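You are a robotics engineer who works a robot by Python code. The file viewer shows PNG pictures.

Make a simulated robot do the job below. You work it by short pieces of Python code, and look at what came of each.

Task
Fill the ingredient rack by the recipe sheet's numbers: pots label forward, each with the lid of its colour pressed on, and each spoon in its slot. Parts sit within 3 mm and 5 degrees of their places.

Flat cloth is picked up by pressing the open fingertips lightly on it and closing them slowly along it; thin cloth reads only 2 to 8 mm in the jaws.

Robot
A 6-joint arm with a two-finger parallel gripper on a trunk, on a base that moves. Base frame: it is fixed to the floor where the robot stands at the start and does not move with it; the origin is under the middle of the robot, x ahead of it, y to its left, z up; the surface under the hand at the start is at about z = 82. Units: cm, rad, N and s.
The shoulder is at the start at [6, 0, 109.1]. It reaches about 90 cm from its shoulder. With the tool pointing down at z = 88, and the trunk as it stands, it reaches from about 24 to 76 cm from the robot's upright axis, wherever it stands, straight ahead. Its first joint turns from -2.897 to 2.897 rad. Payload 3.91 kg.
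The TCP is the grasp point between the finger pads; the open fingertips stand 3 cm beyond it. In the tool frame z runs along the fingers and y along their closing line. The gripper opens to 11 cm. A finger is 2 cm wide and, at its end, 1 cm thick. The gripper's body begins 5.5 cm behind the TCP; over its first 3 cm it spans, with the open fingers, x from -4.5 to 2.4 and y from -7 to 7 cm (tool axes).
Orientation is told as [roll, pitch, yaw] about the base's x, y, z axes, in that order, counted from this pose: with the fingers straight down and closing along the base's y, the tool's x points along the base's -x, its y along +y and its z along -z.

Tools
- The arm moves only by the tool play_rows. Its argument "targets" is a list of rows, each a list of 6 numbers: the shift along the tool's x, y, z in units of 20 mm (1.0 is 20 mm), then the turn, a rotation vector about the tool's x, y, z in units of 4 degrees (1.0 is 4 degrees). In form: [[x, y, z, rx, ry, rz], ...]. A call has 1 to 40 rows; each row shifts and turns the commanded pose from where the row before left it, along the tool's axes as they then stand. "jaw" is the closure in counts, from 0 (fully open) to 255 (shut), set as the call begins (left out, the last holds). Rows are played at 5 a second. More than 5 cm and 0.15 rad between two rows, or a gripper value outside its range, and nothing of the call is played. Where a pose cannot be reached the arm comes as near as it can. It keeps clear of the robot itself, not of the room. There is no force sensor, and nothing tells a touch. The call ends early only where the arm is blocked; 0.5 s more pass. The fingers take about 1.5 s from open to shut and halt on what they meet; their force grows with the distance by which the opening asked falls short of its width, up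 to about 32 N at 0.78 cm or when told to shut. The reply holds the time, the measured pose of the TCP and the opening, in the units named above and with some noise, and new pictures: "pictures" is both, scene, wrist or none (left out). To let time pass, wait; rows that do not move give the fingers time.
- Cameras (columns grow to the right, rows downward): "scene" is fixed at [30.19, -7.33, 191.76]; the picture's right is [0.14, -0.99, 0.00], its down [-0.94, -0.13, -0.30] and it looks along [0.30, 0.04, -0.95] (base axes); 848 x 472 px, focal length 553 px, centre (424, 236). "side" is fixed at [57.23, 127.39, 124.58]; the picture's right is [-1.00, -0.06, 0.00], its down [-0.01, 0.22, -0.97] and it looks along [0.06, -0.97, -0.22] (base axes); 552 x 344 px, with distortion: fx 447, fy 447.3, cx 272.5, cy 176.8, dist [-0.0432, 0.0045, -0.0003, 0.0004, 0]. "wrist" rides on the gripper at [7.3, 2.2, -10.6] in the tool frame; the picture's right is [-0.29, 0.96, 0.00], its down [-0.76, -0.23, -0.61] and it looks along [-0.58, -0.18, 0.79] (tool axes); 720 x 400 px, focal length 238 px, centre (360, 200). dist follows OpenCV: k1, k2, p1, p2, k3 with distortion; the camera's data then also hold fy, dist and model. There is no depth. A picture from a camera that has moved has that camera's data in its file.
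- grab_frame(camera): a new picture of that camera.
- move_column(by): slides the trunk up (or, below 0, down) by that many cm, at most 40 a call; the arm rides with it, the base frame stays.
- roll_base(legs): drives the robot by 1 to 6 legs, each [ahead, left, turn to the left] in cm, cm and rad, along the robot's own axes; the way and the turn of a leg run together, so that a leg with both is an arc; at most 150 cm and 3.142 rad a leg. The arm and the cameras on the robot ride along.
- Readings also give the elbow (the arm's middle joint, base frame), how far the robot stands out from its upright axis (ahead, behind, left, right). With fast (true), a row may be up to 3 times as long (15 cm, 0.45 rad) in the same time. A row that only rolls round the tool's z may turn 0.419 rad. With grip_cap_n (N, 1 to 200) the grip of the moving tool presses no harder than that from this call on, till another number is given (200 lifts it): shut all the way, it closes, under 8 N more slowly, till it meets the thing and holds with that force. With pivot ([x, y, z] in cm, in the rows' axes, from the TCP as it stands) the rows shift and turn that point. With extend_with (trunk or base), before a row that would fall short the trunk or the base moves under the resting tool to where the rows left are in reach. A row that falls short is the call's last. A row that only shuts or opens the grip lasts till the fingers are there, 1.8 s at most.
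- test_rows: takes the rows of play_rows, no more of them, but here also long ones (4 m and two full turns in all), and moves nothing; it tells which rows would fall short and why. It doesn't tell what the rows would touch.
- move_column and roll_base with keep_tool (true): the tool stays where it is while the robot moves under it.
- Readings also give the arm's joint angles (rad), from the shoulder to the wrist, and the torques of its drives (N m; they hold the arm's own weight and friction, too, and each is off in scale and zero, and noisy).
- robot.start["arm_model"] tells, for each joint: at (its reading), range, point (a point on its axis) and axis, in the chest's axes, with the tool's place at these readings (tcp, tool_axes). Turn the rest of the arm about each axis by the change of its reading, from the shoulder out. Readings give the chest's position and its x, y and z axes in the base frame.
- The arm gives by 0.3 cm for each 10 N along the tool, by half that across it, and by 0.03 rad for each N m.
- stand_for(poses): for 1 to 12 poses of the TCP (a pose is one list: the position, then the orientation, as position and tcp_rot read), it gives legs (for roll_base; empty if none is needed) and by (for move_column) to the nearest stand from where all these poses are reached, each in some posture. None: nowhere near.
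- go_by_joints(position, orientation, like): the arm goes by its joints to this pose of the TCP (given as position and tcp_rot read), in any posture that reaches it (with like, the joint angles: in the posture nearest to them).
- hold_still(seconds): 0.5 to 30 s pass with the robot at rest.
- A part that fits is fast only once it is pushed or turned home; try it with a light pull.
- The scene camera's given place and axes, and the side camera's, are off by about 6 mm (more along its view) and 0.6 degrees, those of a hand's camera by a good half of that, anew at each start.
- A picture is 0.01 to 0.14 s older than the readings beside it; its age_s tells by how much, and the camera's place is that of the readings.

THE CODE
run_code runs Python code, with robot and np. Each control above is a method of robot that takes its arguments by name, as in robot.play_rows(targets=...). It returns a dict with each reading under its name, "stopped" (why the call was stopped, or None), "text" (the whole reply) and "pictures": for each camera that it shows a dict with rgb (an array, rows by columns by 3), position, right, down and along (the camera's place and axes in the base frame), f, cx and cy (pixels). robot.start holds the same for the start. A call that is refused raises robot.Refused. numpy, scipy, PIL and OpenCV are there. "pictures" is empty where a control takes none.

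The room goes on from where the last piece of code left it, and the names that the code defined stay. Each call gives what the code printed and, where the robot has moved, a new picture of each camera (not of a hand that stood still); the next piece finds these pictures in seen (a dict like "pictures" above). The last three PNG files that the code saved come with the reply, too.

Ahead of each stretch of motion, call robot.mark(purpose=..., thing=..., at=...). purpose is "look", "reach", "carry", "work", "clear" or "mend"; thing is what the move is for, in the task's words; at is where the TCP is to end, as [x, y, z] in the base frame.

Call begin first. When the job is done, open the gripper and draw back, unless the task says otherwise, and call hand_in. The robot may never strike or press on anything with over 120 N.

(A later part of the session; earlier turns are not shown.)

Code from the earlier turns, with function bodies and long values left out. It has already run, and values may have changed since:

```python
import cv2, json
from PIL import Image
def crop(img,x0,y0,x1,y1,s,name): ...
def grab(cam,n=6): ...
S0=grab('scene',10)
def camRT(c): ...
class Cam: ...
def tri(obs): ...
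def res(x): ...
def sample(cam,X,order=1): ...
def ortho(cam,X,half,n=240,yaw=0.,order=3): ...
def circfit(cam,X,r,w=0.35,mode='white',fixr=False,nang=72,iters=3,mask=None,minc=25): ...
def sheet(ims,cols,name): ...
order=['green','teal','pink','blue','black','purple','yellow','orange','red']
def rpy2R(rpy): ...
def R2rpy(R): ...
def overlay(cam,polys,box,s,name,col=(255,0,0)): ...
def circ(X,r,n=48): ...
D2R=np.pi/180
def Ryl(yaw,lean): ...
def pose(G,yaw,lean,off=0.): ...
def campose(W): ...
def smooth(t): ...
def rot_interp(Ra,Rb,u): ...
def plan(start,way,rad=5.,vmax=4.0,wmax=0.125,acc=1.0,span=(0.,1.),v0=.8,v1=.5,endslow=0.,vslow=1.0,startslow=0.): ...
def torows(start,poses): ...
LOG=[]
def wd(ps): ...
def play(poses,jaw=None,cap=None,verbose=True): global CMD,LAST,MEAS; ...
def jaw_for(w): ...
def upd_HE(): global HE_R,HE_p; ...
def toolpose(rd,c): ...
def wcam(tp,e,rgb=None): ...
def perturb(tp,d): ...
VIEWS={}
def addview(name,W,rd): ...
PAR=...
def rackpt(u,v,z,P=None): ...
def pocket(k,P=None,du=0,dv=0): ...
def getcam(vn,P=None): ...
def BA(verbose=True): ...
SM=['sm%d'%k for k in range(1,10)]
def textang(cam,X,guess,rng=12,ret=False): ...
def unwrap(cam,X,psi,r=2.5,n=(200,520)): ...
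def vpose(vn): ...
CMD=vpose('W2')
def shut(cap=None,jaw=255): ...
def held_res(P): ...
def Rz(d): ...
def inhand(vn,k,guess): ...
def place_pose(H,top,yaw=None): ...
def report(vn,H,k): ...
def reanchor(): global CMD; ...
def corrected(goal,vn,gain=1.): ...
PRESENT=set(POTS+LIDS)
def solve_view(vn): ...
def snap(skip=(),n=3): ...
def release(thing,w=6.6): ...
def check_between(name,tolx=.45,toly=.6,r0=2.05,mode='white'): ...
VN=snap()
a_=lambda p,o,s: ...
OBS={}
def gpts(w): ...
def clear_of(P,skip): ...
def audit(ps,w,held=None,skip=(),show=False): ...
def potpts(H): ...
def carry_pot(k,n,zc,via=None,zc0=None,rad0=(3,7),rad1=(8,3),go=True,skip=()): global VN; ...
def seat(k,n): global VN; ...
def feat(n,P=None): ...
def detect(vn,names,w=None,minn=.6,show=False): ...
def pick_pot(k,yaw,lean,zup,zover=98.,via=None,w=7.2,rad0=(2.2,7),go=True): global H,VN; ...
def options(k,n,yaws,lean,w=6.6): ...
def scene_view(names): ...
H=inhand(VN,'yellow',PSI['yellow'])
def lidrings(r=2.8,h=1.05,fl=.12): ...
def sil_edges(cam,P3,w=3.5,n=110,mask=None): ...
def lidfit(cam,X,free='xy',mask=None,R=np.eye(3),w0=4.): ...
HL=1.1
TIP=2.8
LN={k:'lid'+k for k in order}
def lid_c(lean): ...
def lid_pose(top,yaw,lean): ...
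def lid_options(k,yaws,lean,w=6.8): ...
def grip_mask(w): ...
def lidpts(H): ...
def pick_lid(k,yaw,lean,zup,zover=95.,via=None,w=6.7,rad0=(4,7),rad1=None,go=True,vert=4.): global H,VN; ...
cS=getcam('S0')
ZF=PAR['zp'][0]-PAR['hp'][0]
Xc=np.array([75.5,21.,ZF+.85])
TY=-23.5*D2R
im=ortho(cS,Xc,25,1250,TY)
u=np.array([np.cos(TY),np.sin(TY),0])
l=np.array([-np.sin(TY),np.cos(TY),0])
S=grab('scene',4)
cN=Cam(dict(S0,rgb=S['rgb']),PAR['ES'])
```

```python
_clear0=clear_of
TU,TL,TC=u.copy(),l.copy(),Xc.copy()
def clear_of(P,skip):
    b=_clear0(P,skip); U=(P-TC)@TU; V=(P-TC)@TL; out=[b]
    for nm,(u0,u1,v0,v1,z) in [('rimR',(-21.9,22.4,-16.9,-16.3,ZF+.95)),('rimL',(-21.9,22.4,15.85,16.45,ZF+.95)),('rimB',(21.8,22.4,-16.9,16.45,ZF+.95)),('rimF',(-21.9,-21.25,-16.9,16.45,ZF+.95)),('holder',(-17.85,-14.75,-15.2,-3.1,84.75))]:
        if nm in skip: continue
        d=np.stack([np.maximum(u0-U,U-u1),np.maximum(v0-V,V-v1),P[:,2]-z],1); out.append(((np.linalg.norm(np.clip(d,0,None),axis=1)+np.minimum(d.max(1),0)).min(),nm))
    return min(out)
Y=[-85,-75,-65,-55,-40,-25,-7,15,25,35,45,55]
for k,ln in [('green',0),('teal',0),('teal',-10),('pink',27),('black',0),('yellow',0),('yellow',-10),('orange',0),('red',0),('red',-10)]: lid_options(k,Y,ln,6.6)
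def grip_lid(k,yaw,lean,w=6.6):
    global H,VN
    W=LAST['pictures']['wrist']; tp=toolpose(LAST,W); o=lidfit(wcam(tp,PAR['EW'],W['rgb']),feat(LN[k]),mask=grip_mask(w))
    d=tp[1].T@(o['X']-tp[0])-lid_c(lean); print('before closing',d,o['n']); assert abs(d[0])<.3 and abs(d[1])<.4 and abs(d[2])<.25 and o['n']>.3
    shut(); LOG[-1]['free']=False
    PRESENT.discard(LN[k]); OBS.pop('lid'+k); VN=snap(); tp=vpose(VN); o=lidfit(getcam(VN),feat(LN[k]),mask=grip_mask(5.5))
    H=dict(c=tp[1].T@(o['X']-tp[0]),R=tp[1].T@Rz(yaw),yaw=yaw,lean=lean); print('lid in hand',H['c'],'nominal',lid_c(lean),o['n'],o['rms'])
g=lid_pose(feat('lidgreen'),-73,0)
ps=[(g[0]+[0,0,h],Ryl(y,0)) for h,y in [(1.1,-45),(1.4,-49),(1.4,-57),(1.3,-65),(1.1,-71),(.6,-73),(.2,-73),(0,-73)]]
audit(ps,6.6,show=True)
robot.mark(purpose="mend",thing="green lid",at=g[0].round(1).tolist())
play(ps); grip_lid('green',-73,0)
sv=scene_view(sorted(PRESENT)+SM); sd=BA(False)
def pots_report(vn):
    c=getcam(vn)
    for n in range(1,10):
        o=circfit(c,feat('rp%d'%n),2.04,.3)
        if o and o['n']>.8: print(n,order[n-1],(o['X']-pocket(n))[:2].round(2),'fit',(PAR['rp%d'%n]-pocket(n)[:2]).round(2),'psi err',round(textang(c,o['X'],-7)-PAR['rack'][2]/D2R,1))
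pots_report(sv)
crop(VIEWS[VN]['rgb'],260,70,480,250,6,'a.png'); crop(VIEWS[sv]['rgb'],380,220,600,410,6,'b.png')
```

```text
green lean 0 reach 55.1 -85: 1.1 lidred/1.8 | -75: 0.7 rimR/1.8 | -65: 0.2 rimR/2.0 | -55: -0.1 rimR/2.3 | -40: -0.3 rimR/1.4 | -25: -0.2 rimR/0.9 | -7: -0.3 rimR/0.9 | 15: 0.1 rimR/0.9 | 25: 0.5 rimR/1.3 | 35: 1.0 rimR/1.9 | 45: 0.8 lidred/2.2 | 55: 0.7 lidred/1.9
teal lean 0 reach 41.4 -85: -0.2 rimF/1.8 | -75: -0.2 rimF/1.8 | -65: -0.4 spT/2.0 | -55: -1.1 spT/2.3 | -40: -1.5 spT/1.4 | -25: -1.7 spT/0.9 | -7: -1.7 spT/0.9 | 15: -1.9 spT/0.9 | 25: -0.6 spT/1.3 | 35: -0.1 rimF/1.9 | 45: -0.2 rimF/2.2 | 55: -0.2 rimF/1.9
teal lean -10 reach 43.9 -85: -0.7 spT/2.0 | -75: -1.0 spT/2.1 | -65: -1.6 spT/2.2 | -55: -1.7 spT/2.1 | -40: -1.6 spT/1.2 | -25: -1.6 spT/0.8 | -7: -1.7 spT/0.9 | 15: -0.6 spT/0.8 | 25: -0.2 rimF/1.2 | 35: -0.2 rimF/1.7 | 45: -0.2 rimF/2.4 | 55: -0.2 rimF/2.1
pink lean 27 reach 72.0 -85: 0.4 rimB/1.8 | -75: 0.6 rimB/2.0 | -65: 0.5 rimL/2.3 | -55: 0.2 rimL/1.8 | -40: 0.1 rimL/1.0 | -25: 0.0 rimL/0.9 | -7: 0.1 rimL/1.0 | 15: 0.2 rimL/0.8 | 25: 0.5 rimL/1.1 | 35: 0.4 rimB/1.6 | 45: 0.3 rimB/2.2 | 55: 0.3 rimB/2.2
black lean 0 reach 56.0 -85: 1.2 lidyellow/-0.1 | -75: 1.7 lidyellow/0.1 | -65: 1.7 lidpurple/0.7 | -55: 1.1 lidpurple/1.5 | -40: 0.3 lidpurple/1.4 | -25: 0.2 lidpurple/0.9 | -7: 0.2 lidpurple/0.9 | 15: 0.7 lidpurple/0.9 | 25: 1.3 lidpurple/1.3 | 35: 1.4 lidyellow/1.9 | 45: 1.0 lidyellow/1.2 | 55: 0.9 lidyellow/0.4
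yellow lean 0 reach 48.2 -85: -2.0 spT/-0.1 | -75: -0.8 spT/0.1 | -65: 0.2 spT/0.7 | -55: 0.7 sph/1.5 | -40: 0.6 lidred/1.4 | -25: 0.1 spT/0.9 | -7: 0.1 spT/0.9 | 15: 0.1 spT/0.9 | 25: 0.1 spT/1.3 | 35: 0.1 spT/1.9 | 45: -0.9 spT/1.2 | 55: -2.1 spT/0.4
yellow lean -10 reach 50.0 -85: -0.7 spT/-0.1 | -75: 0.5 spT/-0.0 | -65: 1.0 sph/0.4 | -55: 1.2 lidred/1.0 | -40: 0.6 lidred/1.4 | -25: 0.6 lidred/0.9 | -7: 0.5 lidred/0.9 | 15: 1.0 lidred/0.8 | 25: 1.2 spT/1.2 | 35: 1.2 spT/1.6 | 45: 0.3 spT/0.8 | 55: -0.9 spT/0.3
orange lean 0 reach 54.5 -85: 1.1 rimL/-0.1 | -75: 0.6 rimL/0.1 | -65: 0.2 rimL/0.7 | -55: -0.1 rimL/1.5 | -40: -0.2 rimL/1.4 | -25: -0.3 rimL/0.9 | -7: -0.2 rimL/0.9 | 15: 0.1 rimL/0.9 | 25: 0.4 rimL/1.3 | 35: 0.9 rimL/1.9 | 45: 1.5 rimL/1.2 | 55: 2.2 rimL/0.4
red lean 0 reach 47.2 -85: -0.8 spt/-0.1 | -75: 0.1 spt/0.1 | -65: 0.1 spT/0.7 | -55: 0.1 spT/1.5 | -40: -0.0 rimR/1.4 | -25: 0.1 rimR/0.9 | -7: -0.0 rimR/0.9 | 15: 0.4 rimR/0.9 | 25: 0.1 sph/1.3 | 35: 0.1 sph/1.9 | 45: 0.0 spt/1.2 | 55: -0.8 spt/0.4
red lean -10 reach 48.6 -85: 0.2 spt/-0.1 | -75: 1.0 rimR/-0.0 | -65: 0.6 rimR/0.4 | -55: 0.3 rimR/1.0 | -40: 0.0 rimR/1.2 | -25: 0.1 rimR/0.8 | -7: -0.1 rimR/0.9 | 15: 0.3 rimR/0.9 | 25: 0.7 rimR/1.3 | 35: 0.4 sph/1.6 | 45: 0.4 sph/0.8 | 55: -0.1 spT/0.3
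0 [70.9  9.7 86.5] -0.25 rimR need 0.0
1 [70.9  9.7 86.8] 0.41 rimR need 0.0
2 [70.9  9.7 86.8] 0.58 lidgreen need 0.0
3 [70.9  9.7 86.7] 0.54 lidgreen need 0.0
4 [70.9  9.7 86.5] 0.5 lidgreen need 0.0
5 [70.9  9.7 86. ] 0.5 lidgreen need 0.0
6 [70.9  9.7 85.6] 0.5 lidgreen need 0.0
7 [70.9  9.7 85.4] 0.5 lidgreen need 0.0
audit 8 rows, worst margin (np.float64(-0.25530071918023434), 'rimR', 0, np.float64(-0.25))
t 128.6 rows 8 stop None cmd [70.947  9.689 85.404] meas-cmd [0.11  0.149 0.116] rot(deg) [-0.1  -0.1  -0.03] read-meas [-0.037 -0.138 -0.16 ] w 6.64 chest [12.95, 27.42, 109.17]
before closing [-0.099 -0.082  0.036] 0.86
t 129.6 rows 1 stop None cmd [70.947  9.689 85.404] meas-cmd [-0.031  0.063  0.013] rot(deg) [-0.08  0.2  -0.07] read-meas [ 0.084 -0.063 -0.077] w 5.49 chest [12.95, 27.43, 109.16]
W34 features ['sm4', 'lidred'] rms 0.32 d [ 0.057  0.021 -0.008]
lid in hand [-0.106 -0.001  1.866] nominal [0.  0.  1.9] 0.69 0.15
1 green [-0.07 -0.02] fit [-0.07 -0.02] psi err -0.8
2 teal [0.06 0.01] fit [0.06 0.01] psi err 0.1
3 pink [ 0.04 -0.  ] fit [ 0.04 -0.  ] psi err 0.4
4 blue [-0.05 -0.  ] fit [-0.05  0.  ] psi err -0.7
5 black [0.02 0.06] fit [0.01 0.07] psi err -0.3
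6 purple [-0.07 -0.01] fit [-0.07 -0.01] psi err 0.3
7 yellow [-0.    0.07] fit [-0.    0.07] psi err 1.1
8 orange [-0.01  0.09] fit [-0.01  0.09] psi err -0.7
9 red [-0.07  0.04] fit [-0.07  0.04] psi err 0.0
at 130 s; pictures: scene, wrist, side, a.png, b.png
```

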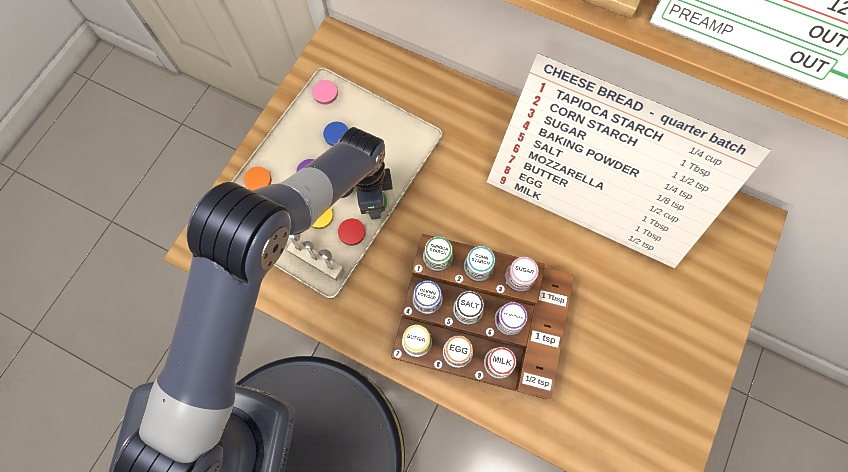

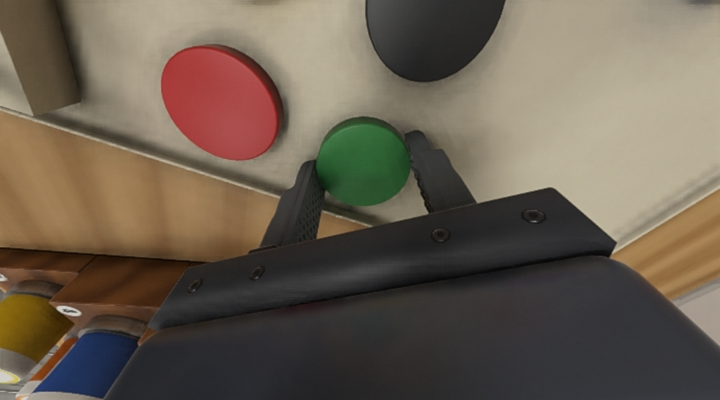

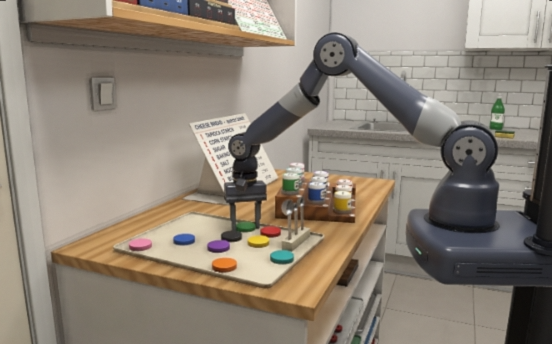

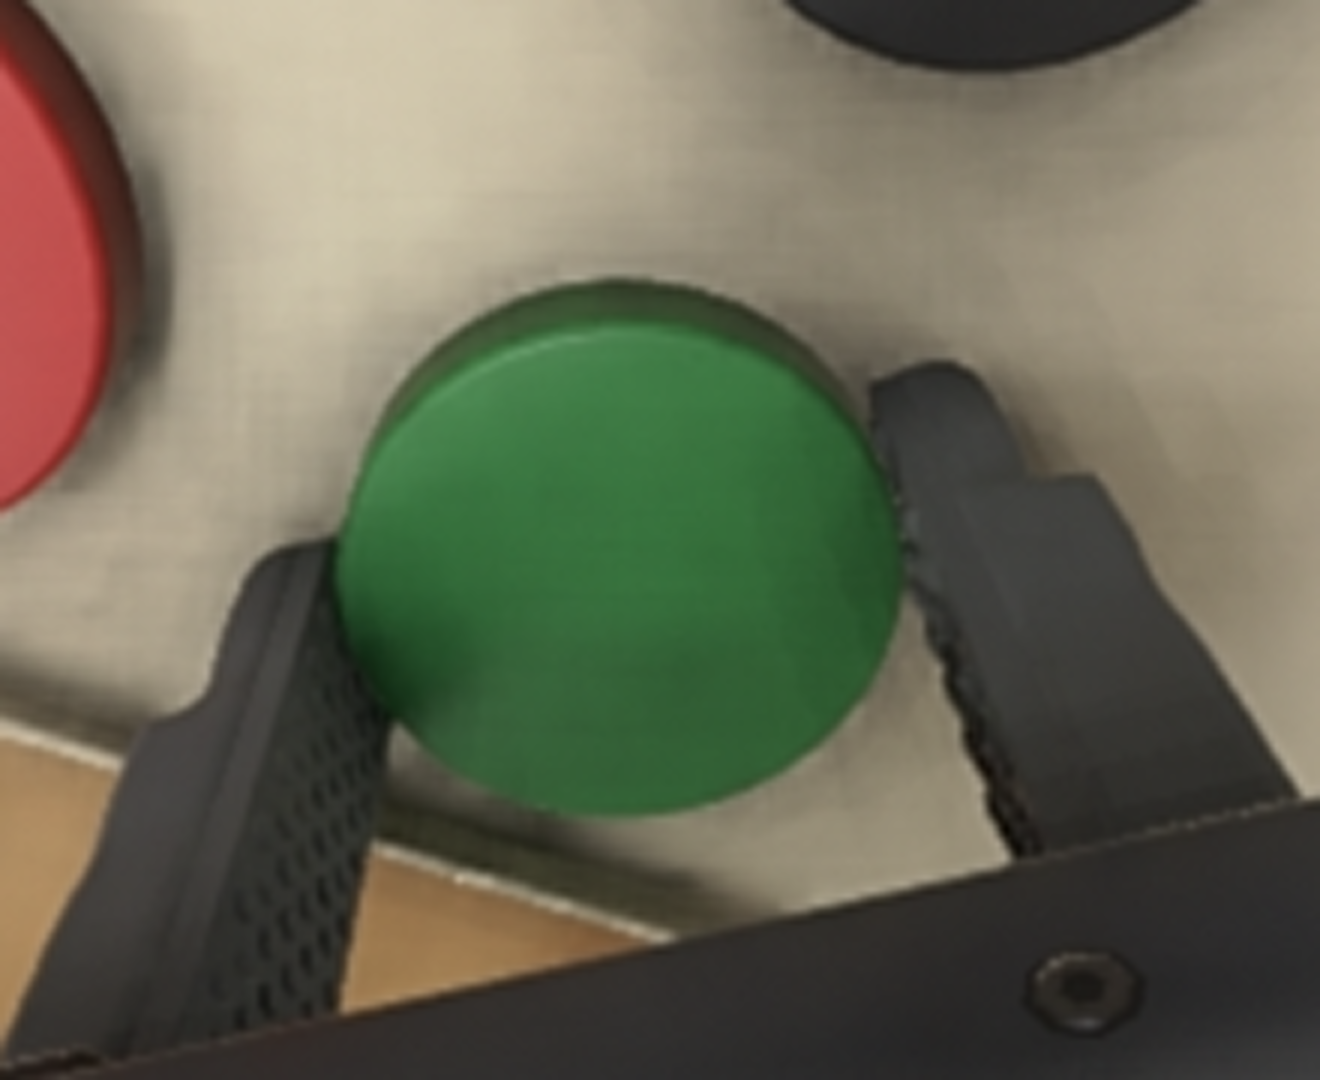

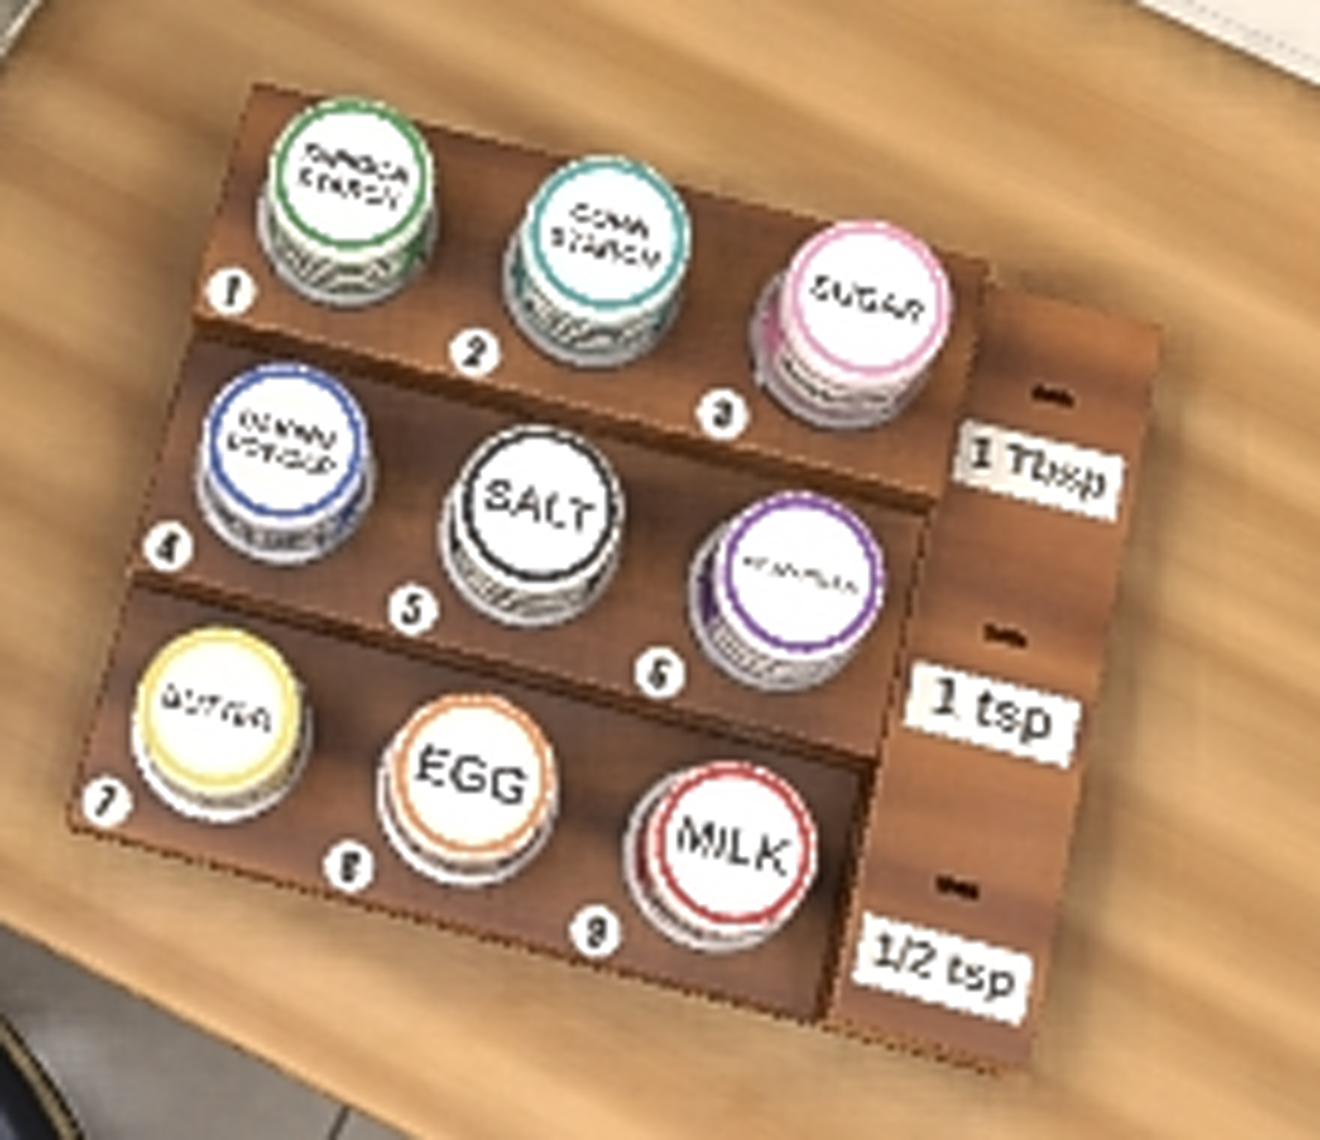

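```python
def lid_place(H,top,yaw):
    R=Rz(yaw)@H['R'].T; return np.array(top)-R@H['c'],R
def lid_report(vn,n,free='xy'):
    tp=vpose(vn); top=tp[0]+tp[1]@H['c']; Rl=tp[1]@H['R']; o=lidfit(getcam(vn),top,free,mask=grip_mask(5.5),R=Rl,w0=3.)
    print('lid top - pot top',(top-feat('rp%d'%n)).round(2),'slip(tool)',o and ((tp[1].T@(o['X']-top)).round(2),o['n'],o['rms']),'axis',Rl[:,2],'true-cmd',(tp[0]-CMD[0]).round(2),'torq',LAST['joint torques'])
    return top,o
def carry_lid(k,yaw,zc,via=None,zc0=None,rad0=(3,7),rad1=(6,2.5),go=True):
    """zc: height of the lid's top on the way"""
    global VN
    n=order.index(k)+1; H['pyaw']=yaw
    tg=lid_place(H,feat('rp%d'%n)+[0,0,.25],yaw); hov=(tg[0]+[0,0,1.5],tg[1]); dz=tg[0][2]-feat('rp%d'%n)[2]-.25
    ps=plan(CMD,[[*CMD[0][:2],(zc0 or zc)+dz]]+[[v[0],v[1],v[2]+dz] for v in (via or [])]+[[*hov[0][:2],zc+dz],hov],rad=[rad0]+[7]*len(via or [])+[rad1],span=('cm',3,3),endslow=1.5,vslow=1.0)
    OBS['rp%d'%n]=(*PAR['rp%d'%n],2.5,feat('rp%d'%n)[2])
    m=audit(ps,5.5,lidpts(H),show=not go)
    if not go: return
    assert m>-.05
    robot.mark(purpose="carry",thing=k+" lid",at=tg[0].round(1).tolist())
    play(ps); reanchor(); PRESENT.discard('rp%d'%n); VN=snap(); lid_report(VN,n)
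carry_lid('green',-50,100,zc0=98,rad0=(8,5),rad1=(6,2.5),go=False)
```

```text
0 [70.9  9.7 86.5] 0.92 rimR need 0.0
1 [70.9  9.7 88.5] 1.22 rimR need 0.0
2 [70.9  9.7 91.5] 3.17 rimR need 0.0
3 [70.8  9.4 95.4] 6.27 rimR need 0.19
4 [69.7  8.2 99. ] 9 None need 0.99
5 [ 67.5   5.4 100.4] 7.95 rp1 need 2.15
6 [ 65.    2.3 100.9] 4.74 rp1 need 2.37
7 [ 62.8  -0.5 101.2] 3.54 rp1 need 2.12
8 [ 61.   -2.7 101.4] 3.47 rp1 need 1.71
9 [ 59.6  -4.3 101. ] 3.22 rp1 need 1.28
10 [ 58.9  -5.2 100.1] 2.31 rp1 need 0.77
11 [58.8 -5.3 99.1] 1.32 rp1 need 0.46
12 [58.8 -5.3 98.4] 0.65 rp1 need 0.28
audit 13 rows, worst margin (np.float64(0.3764278732149791), 'rp1', 12, np.float64(0.65))
at 130 s; pictures: none, as the robot has not moved
```

```python
carry_lid('green',-50,100,zc0=98,rad0=(8,5),rad1=(6,2.5))
lid_report(VN,1,'xyz')
c=getcam(VN); tp=vpose(VN); top=tp[0]+tp[1]@H['c']
overlay(c,[circ(top,2.7),circ(top-[0,0,HL],2.8),circ(feat('rp1'),2.5),circ(pocket(1)+[0,0,.85],2.95)],(270,40,470,230),6,'a.png')
```

```text
audit 13 rows, worst margin (np.float64(0.3764278732149791), 'rp1', 12, np.float64(0.65))
t 133.4 rows 13 stop None cmd [58.846 -5.336 98.416] meas-cmd [-0.115  0.164 -0.023] rot(deg) [-0.18 -0.03 -0.17] read-meas [ 0.079 -0.158  0.077] w 5.49 chest [12.9, 27.39, 109.17]
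W36 features ['sm1', 'sm2', 'rp4', 'rp5', 'rp6', 'rp8', 'rp9'] rms 0.08 d [-0.044 -0.04  -0.004]
lid top - pot top [-0.12  0.04  1.76] slip(tool) (array([ 0.01, -0.  ,  0.  ]), np.float64(0.6), 0.28) axis [0.    0.003 1.   ] true-cmd [-0.12  0.03  0.01] torq [-1.23, -19.27, 0.76, -7.14, 0.2, 0.16, -0.16]
lid top - pot top [-0.12  0.04  1.76] slip(tool) (array([ 0.03,  0.  , -0.04]), np.float64(0.52), 0.28) axis [0.    0.003 1.   ] true-cmd [-0.12  0.03  0.01] torq [-1.23, -19.27, 0.76, -7.14, 0.2, 0.16, -0.16]
at 133 s; pictures: scene, wrist, side, a.png
```

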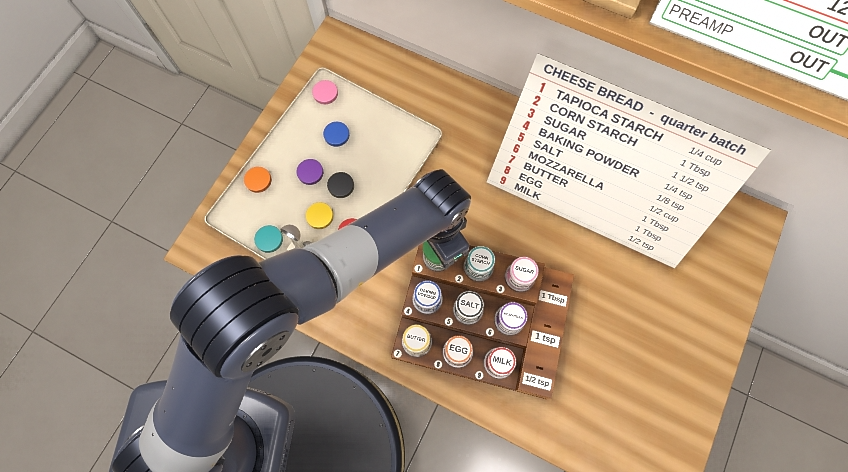

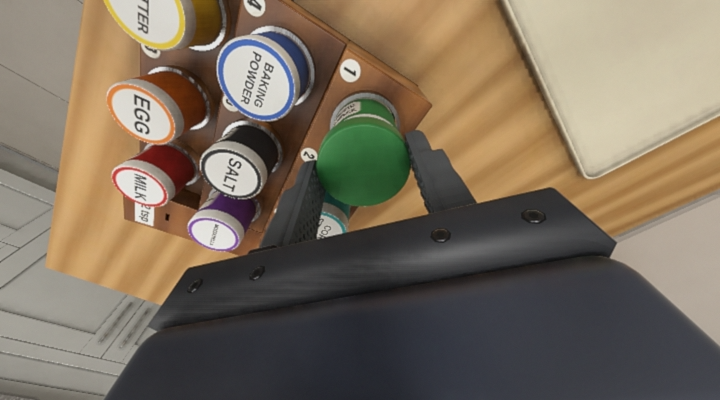

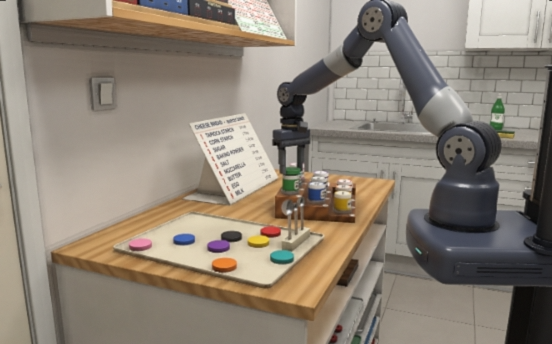

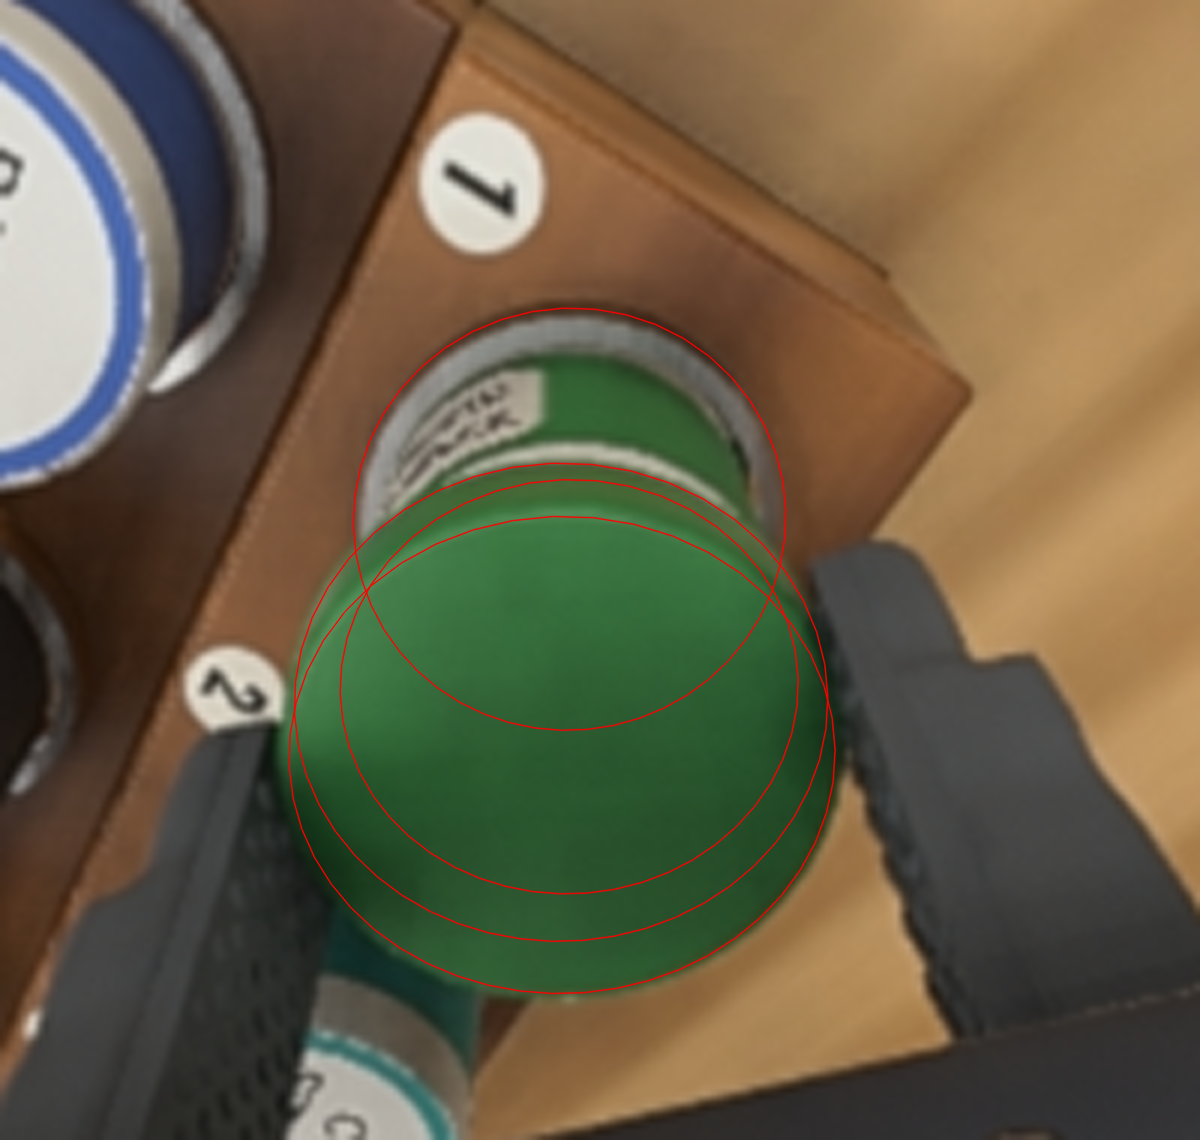

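```python
tg=corrected(lid_place(H,feat('rp1')+[0,0,.2],-50),VN,.65); h0=CMD[0][2]-tg[0][2]
robot.mark(purpose="work",thing="green lid",at=tg[0].round(1).tolist())
play([(tg[0]+[0,0,h*h0],tg[1]) for h in (.8,.6,.4,.2,0)]); LOG[-1]['free']=False
VN=snap(); lid_report(VN,1); lid_report(VN,1,'xyz')
c=getcam(VN); tp=vpose(VN); top=tp[0]+tp[1]@H['c']
overlay(c,[circ(top,2.7),circ(top-[0,0,HL],2.8)],(270,40,470,230),6,'a.png')
crop(grab('side',4)['rgb'],265,150,335,215,14,'b.png')
```

```text
t 134.8 rows 5 stop None cmd [58.923 -5.358 96.86 ] meas-cmd [-0.12   0.108  0.079] rot(deg) [-0.36  0.03 -0.14] read-meas [ 0.086  0.02  -0.089] w 5.49 chest [12.9, 27.22, 109.06]
W37 features ['sm1', 'sm2', 'rp4', 'rp5', 'rp6', 'rp8', 'rp9'] rms 0.11 d [ 0.031 -0.074  0.013]
lid top - pot top [0.03 0.01 0.24] slip(tool) (array([ 0.01,  0.01, -0.  ]), np.float64(0.55), 0.29) axis [0.    0.004 1.   ] true-cmd [-0.05  0.04  0.05] torq [-0.88, -18.57, 0.67, -6.04, 0.27, 0.29, -0.19]
lid top - pot top [0.03 0.01 0.24] slip(tool) (array([ 0.02,  0.01, -0.02]), np.float64(0.54), 0.27) axis [0.    0.004 1.   ] true-cmd [-0.05  0.04  0.05] torq [-0.88, -18.57, 0.67, -6.04, 0.27, 0.29, -0.19]
at 135 s; pictures: scene, wrist, side, a.png, b.png
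```

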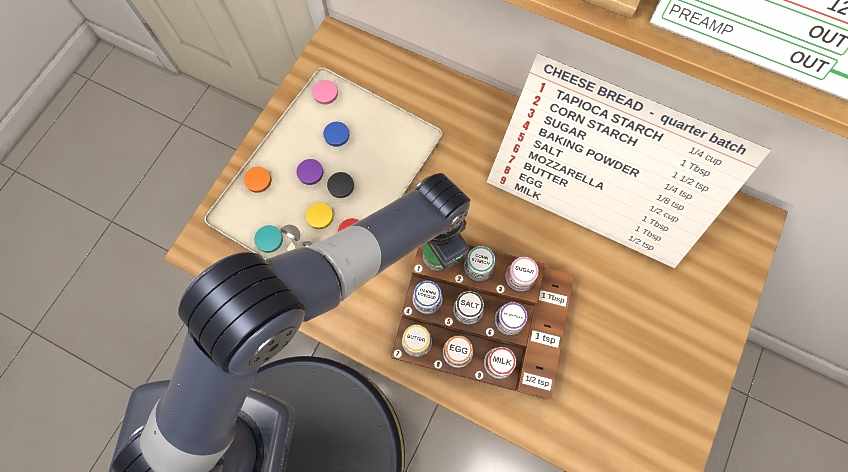

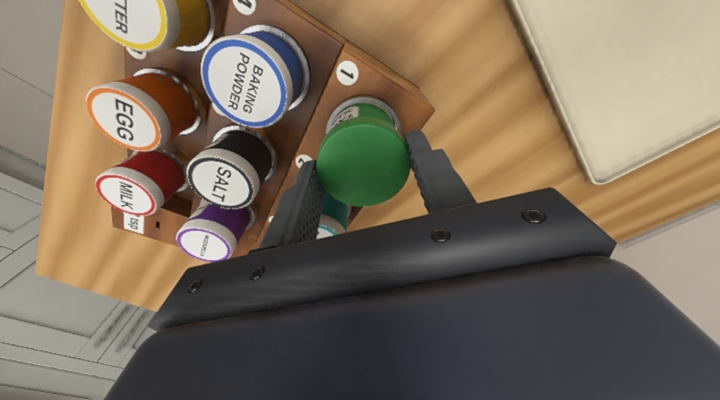

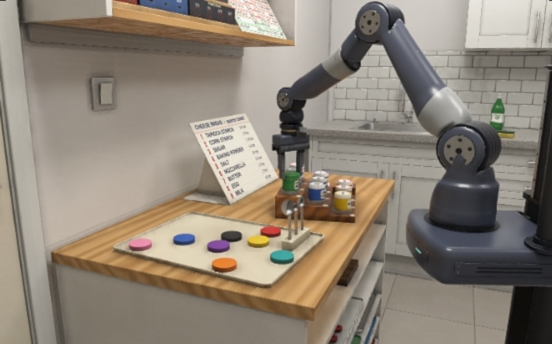

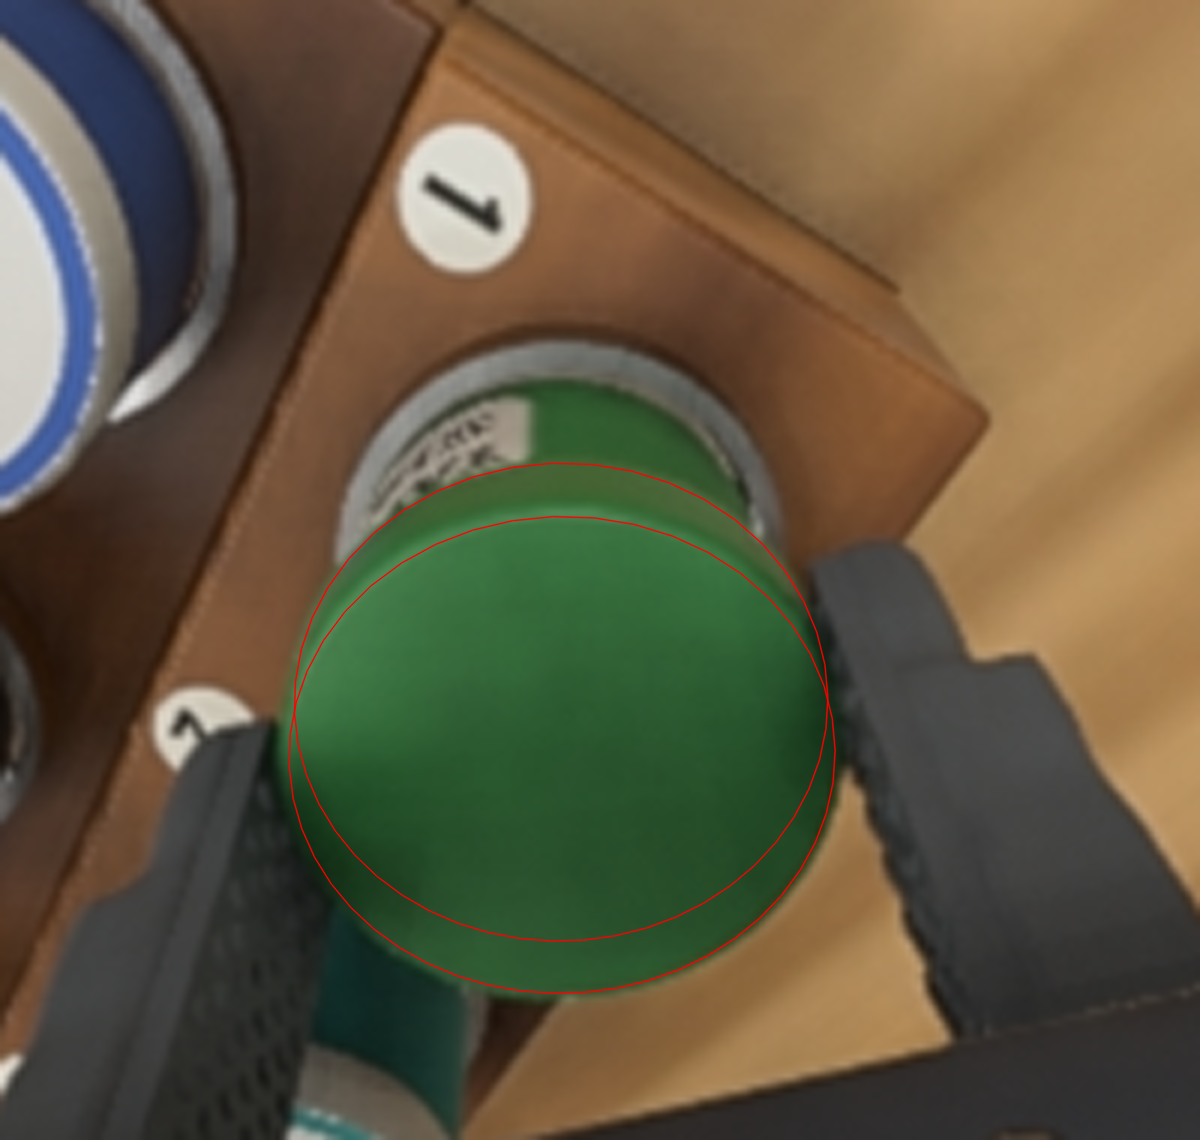

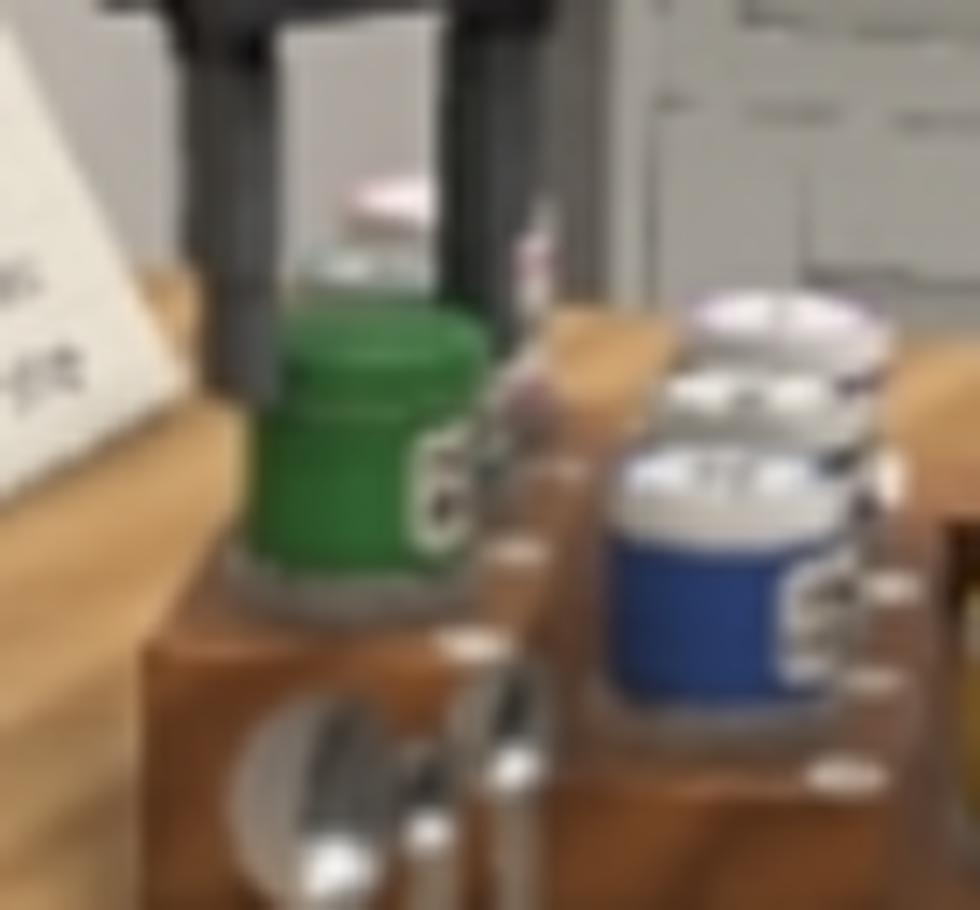

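```python
home=CMD
play([(home[0]-[0,0,h],home[1]) for h in (.3,.6,.85,.85)]); LOG[-1]['free']=False
VN=snap(); lid_report(VN,1); lid_report(VN,1,'xyz')
c=getcam(VN); tp=vpose(VN); top=tp[0]+tp[1]@H['c']
overlay(c,[circ(top,2.7),circ(top-[0,0,HL],2.8)],(270,40,470,230),6,'a.png')
crop(grab('side',4)['rgb'],265,150,335,215,14,'b.png')
```

```text
t 135.6 rows 4 stop None cmd [58.923 -5.358 96.01 ] meas-cmd [-0.076 -0.035  0.761] rot(deg) [-0.12 -0.18 -0.28] read-meas [0.013 0.113 0.059] w 5.49 chest [12.85, 27.53, 109.12]
W38 features ['sm1', 'sm2', 'rp4', 'rp5', 'rp6', 'rp8', 'rp9'] rms 0.11 d [-0.008 -0.036  0.055]
lid top - pot top [ 0.01 -0.04  0.19] slip(tool) (array([ 0.02,  0.01, -0.  ]), np.float64(0.6), 0.29) axis [-0.005  0.001  1.   ] true-cmd [-0.08 -0.02  0.85] torq [-0.24, -10.9, 0.85, -2.68, -0.19, -0.32, -0.13]
lid top - pot top [ 0.01 -0.04  0.19] slip(tool) (array([ 0.03,  0.  , -0.03]), np.float64(0.61), 0.27) axis [-0.005  0.001  1.   ] true-cmd [-0.08 -0.02  0.85] torq [-0.24, -10.9, 0.85, -2.68, -0.19, -0.32, -0.13]
at 136 s; pictures: scene, wrist, side, a.png, b.png
```

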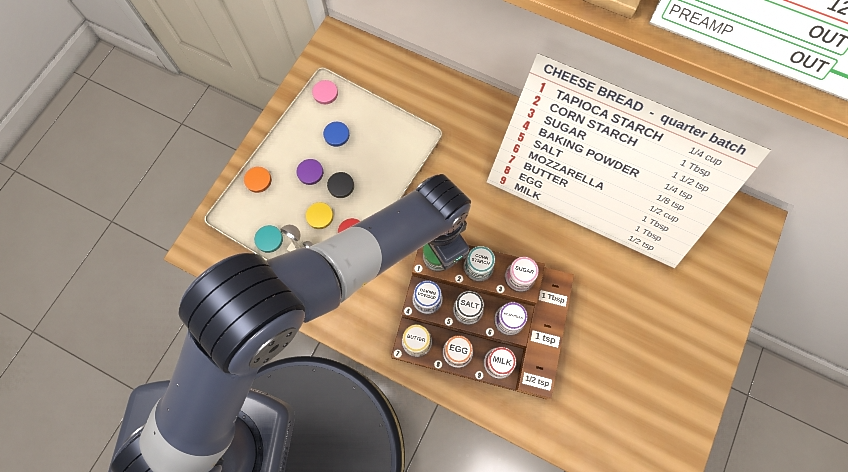

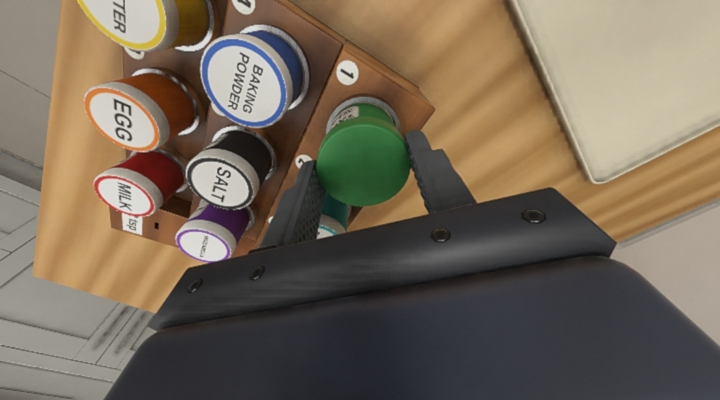

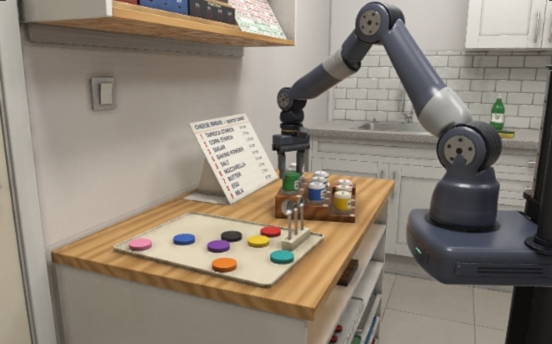

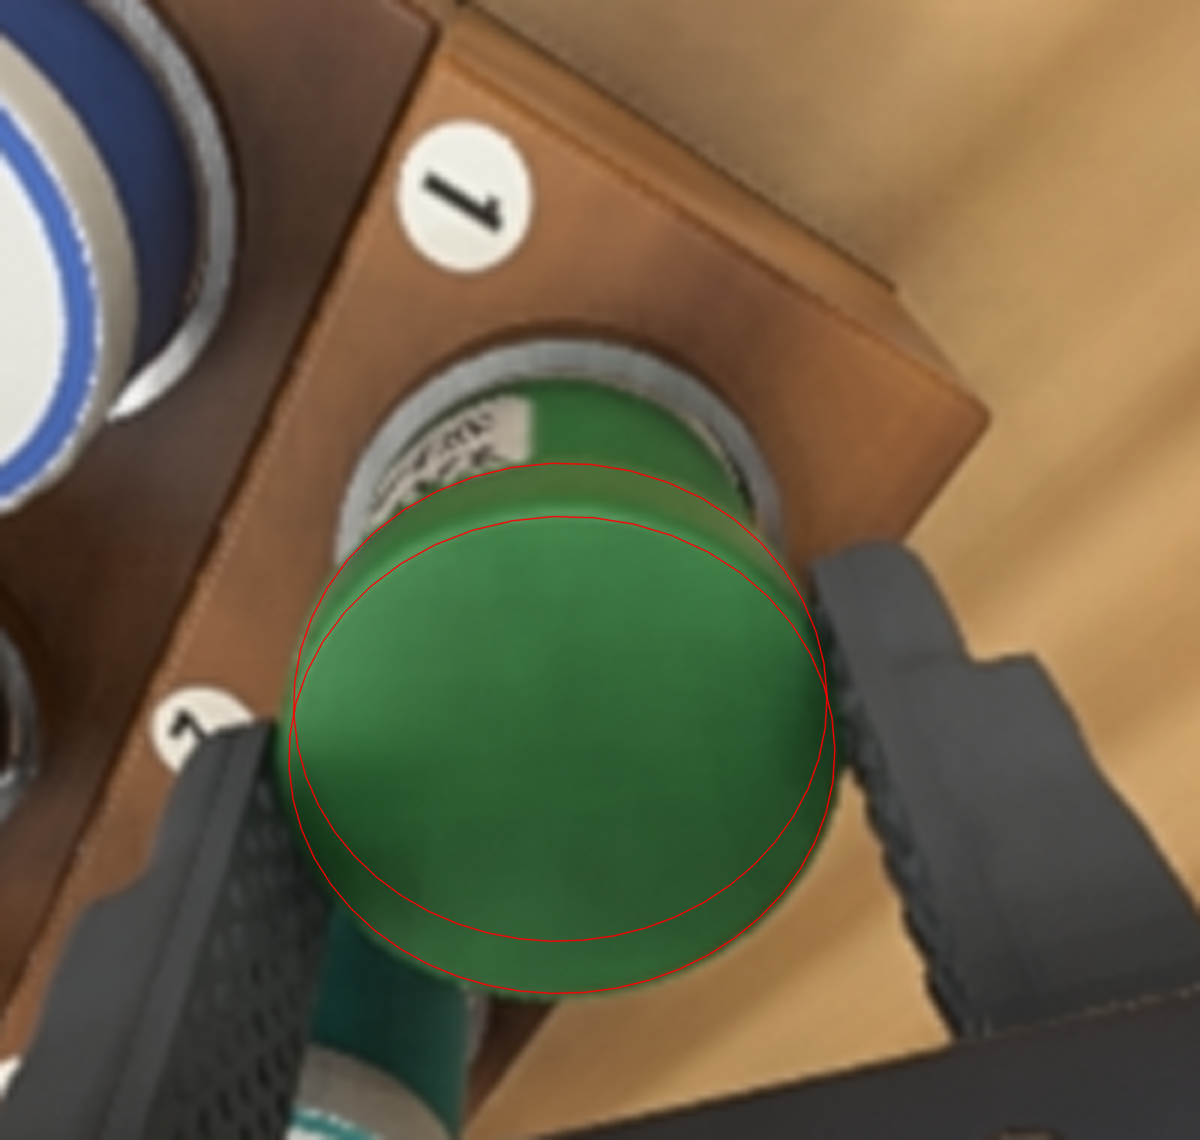

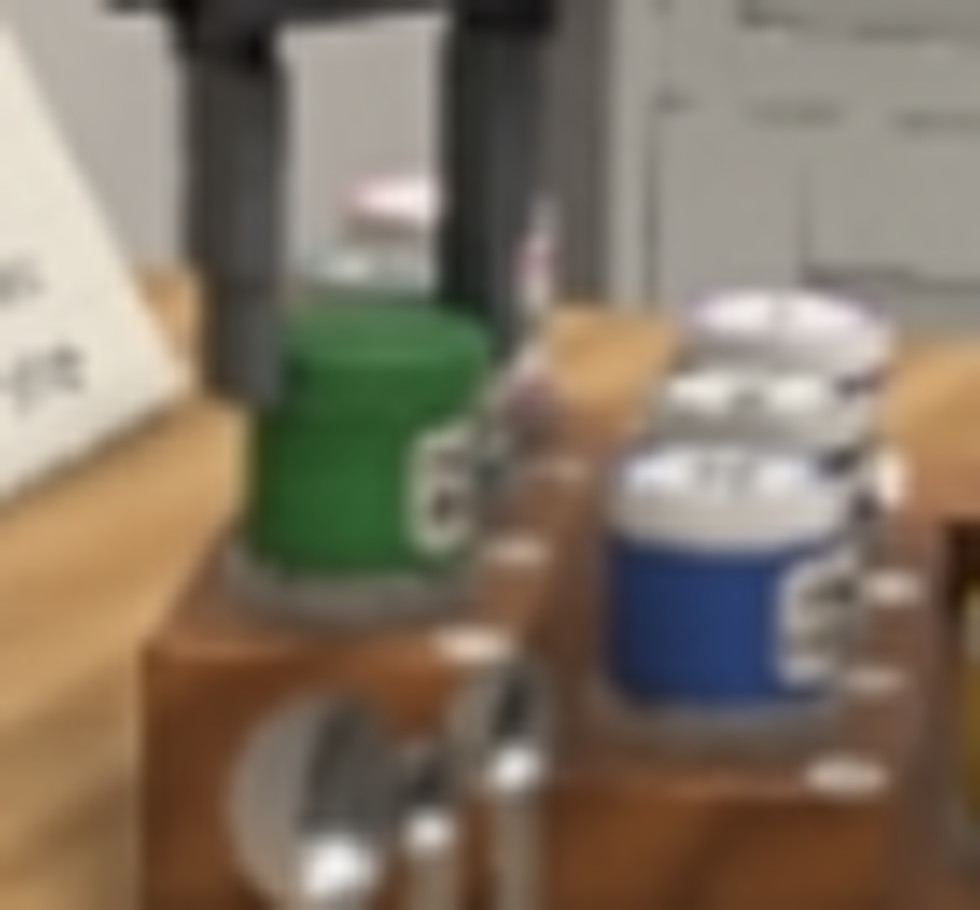

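```python
VP=VN
play([(home[0]+[0,0,h],home[1]) for h in (-.3,.2,.45)]); LOG[-1]['free']=False
VN=snap(); lid_report(VN,1)
def pair(v1,v2,name='a.png'):
    sheet([cv2.resize(VIEWS[v]['rgb'][80:170,310:420],None,fx=7,fy=7,interpolation=cv2.INTER_CUBIC) for v in (v1,v2)],2,name)
pair(VP,VN)
crop(grab('side',4)['rgb'],265,150,335,215,14,'b.png')
```

```text
t 136.5 rows 3 stop None cmd [58.923 -5.358 97.31 ] meas-cmd [-0.081 -0.03  -0.101] rot(deg) [-0.12 -0.17 -0.21] read-meas [-0.052  0.078  0.031] w 5.49 chest [12.87, 27.37, 109.06]
W39 features ['sm1', 'sm2', 'rp4', 'rp5', 'rp6', 'rp8', 'rp9'] rms 0.11 d [0.014 0.015 0.004]
lid top - pot top [-0.01 -0.    0.56] slip(tool) (array([ 0.02,  0.01, -0.  ]), np.float64(0.58), 0.29) axis [-0.005  0.001  1.   ] true-cmd [-0.09  0.02 -0.08] torq [-0.56, -20.61, 0.75, -6.48, 0.06, 0.43, -0.19]
at 137 s; pictures: scene, wrist, side, a.png, b.png
```

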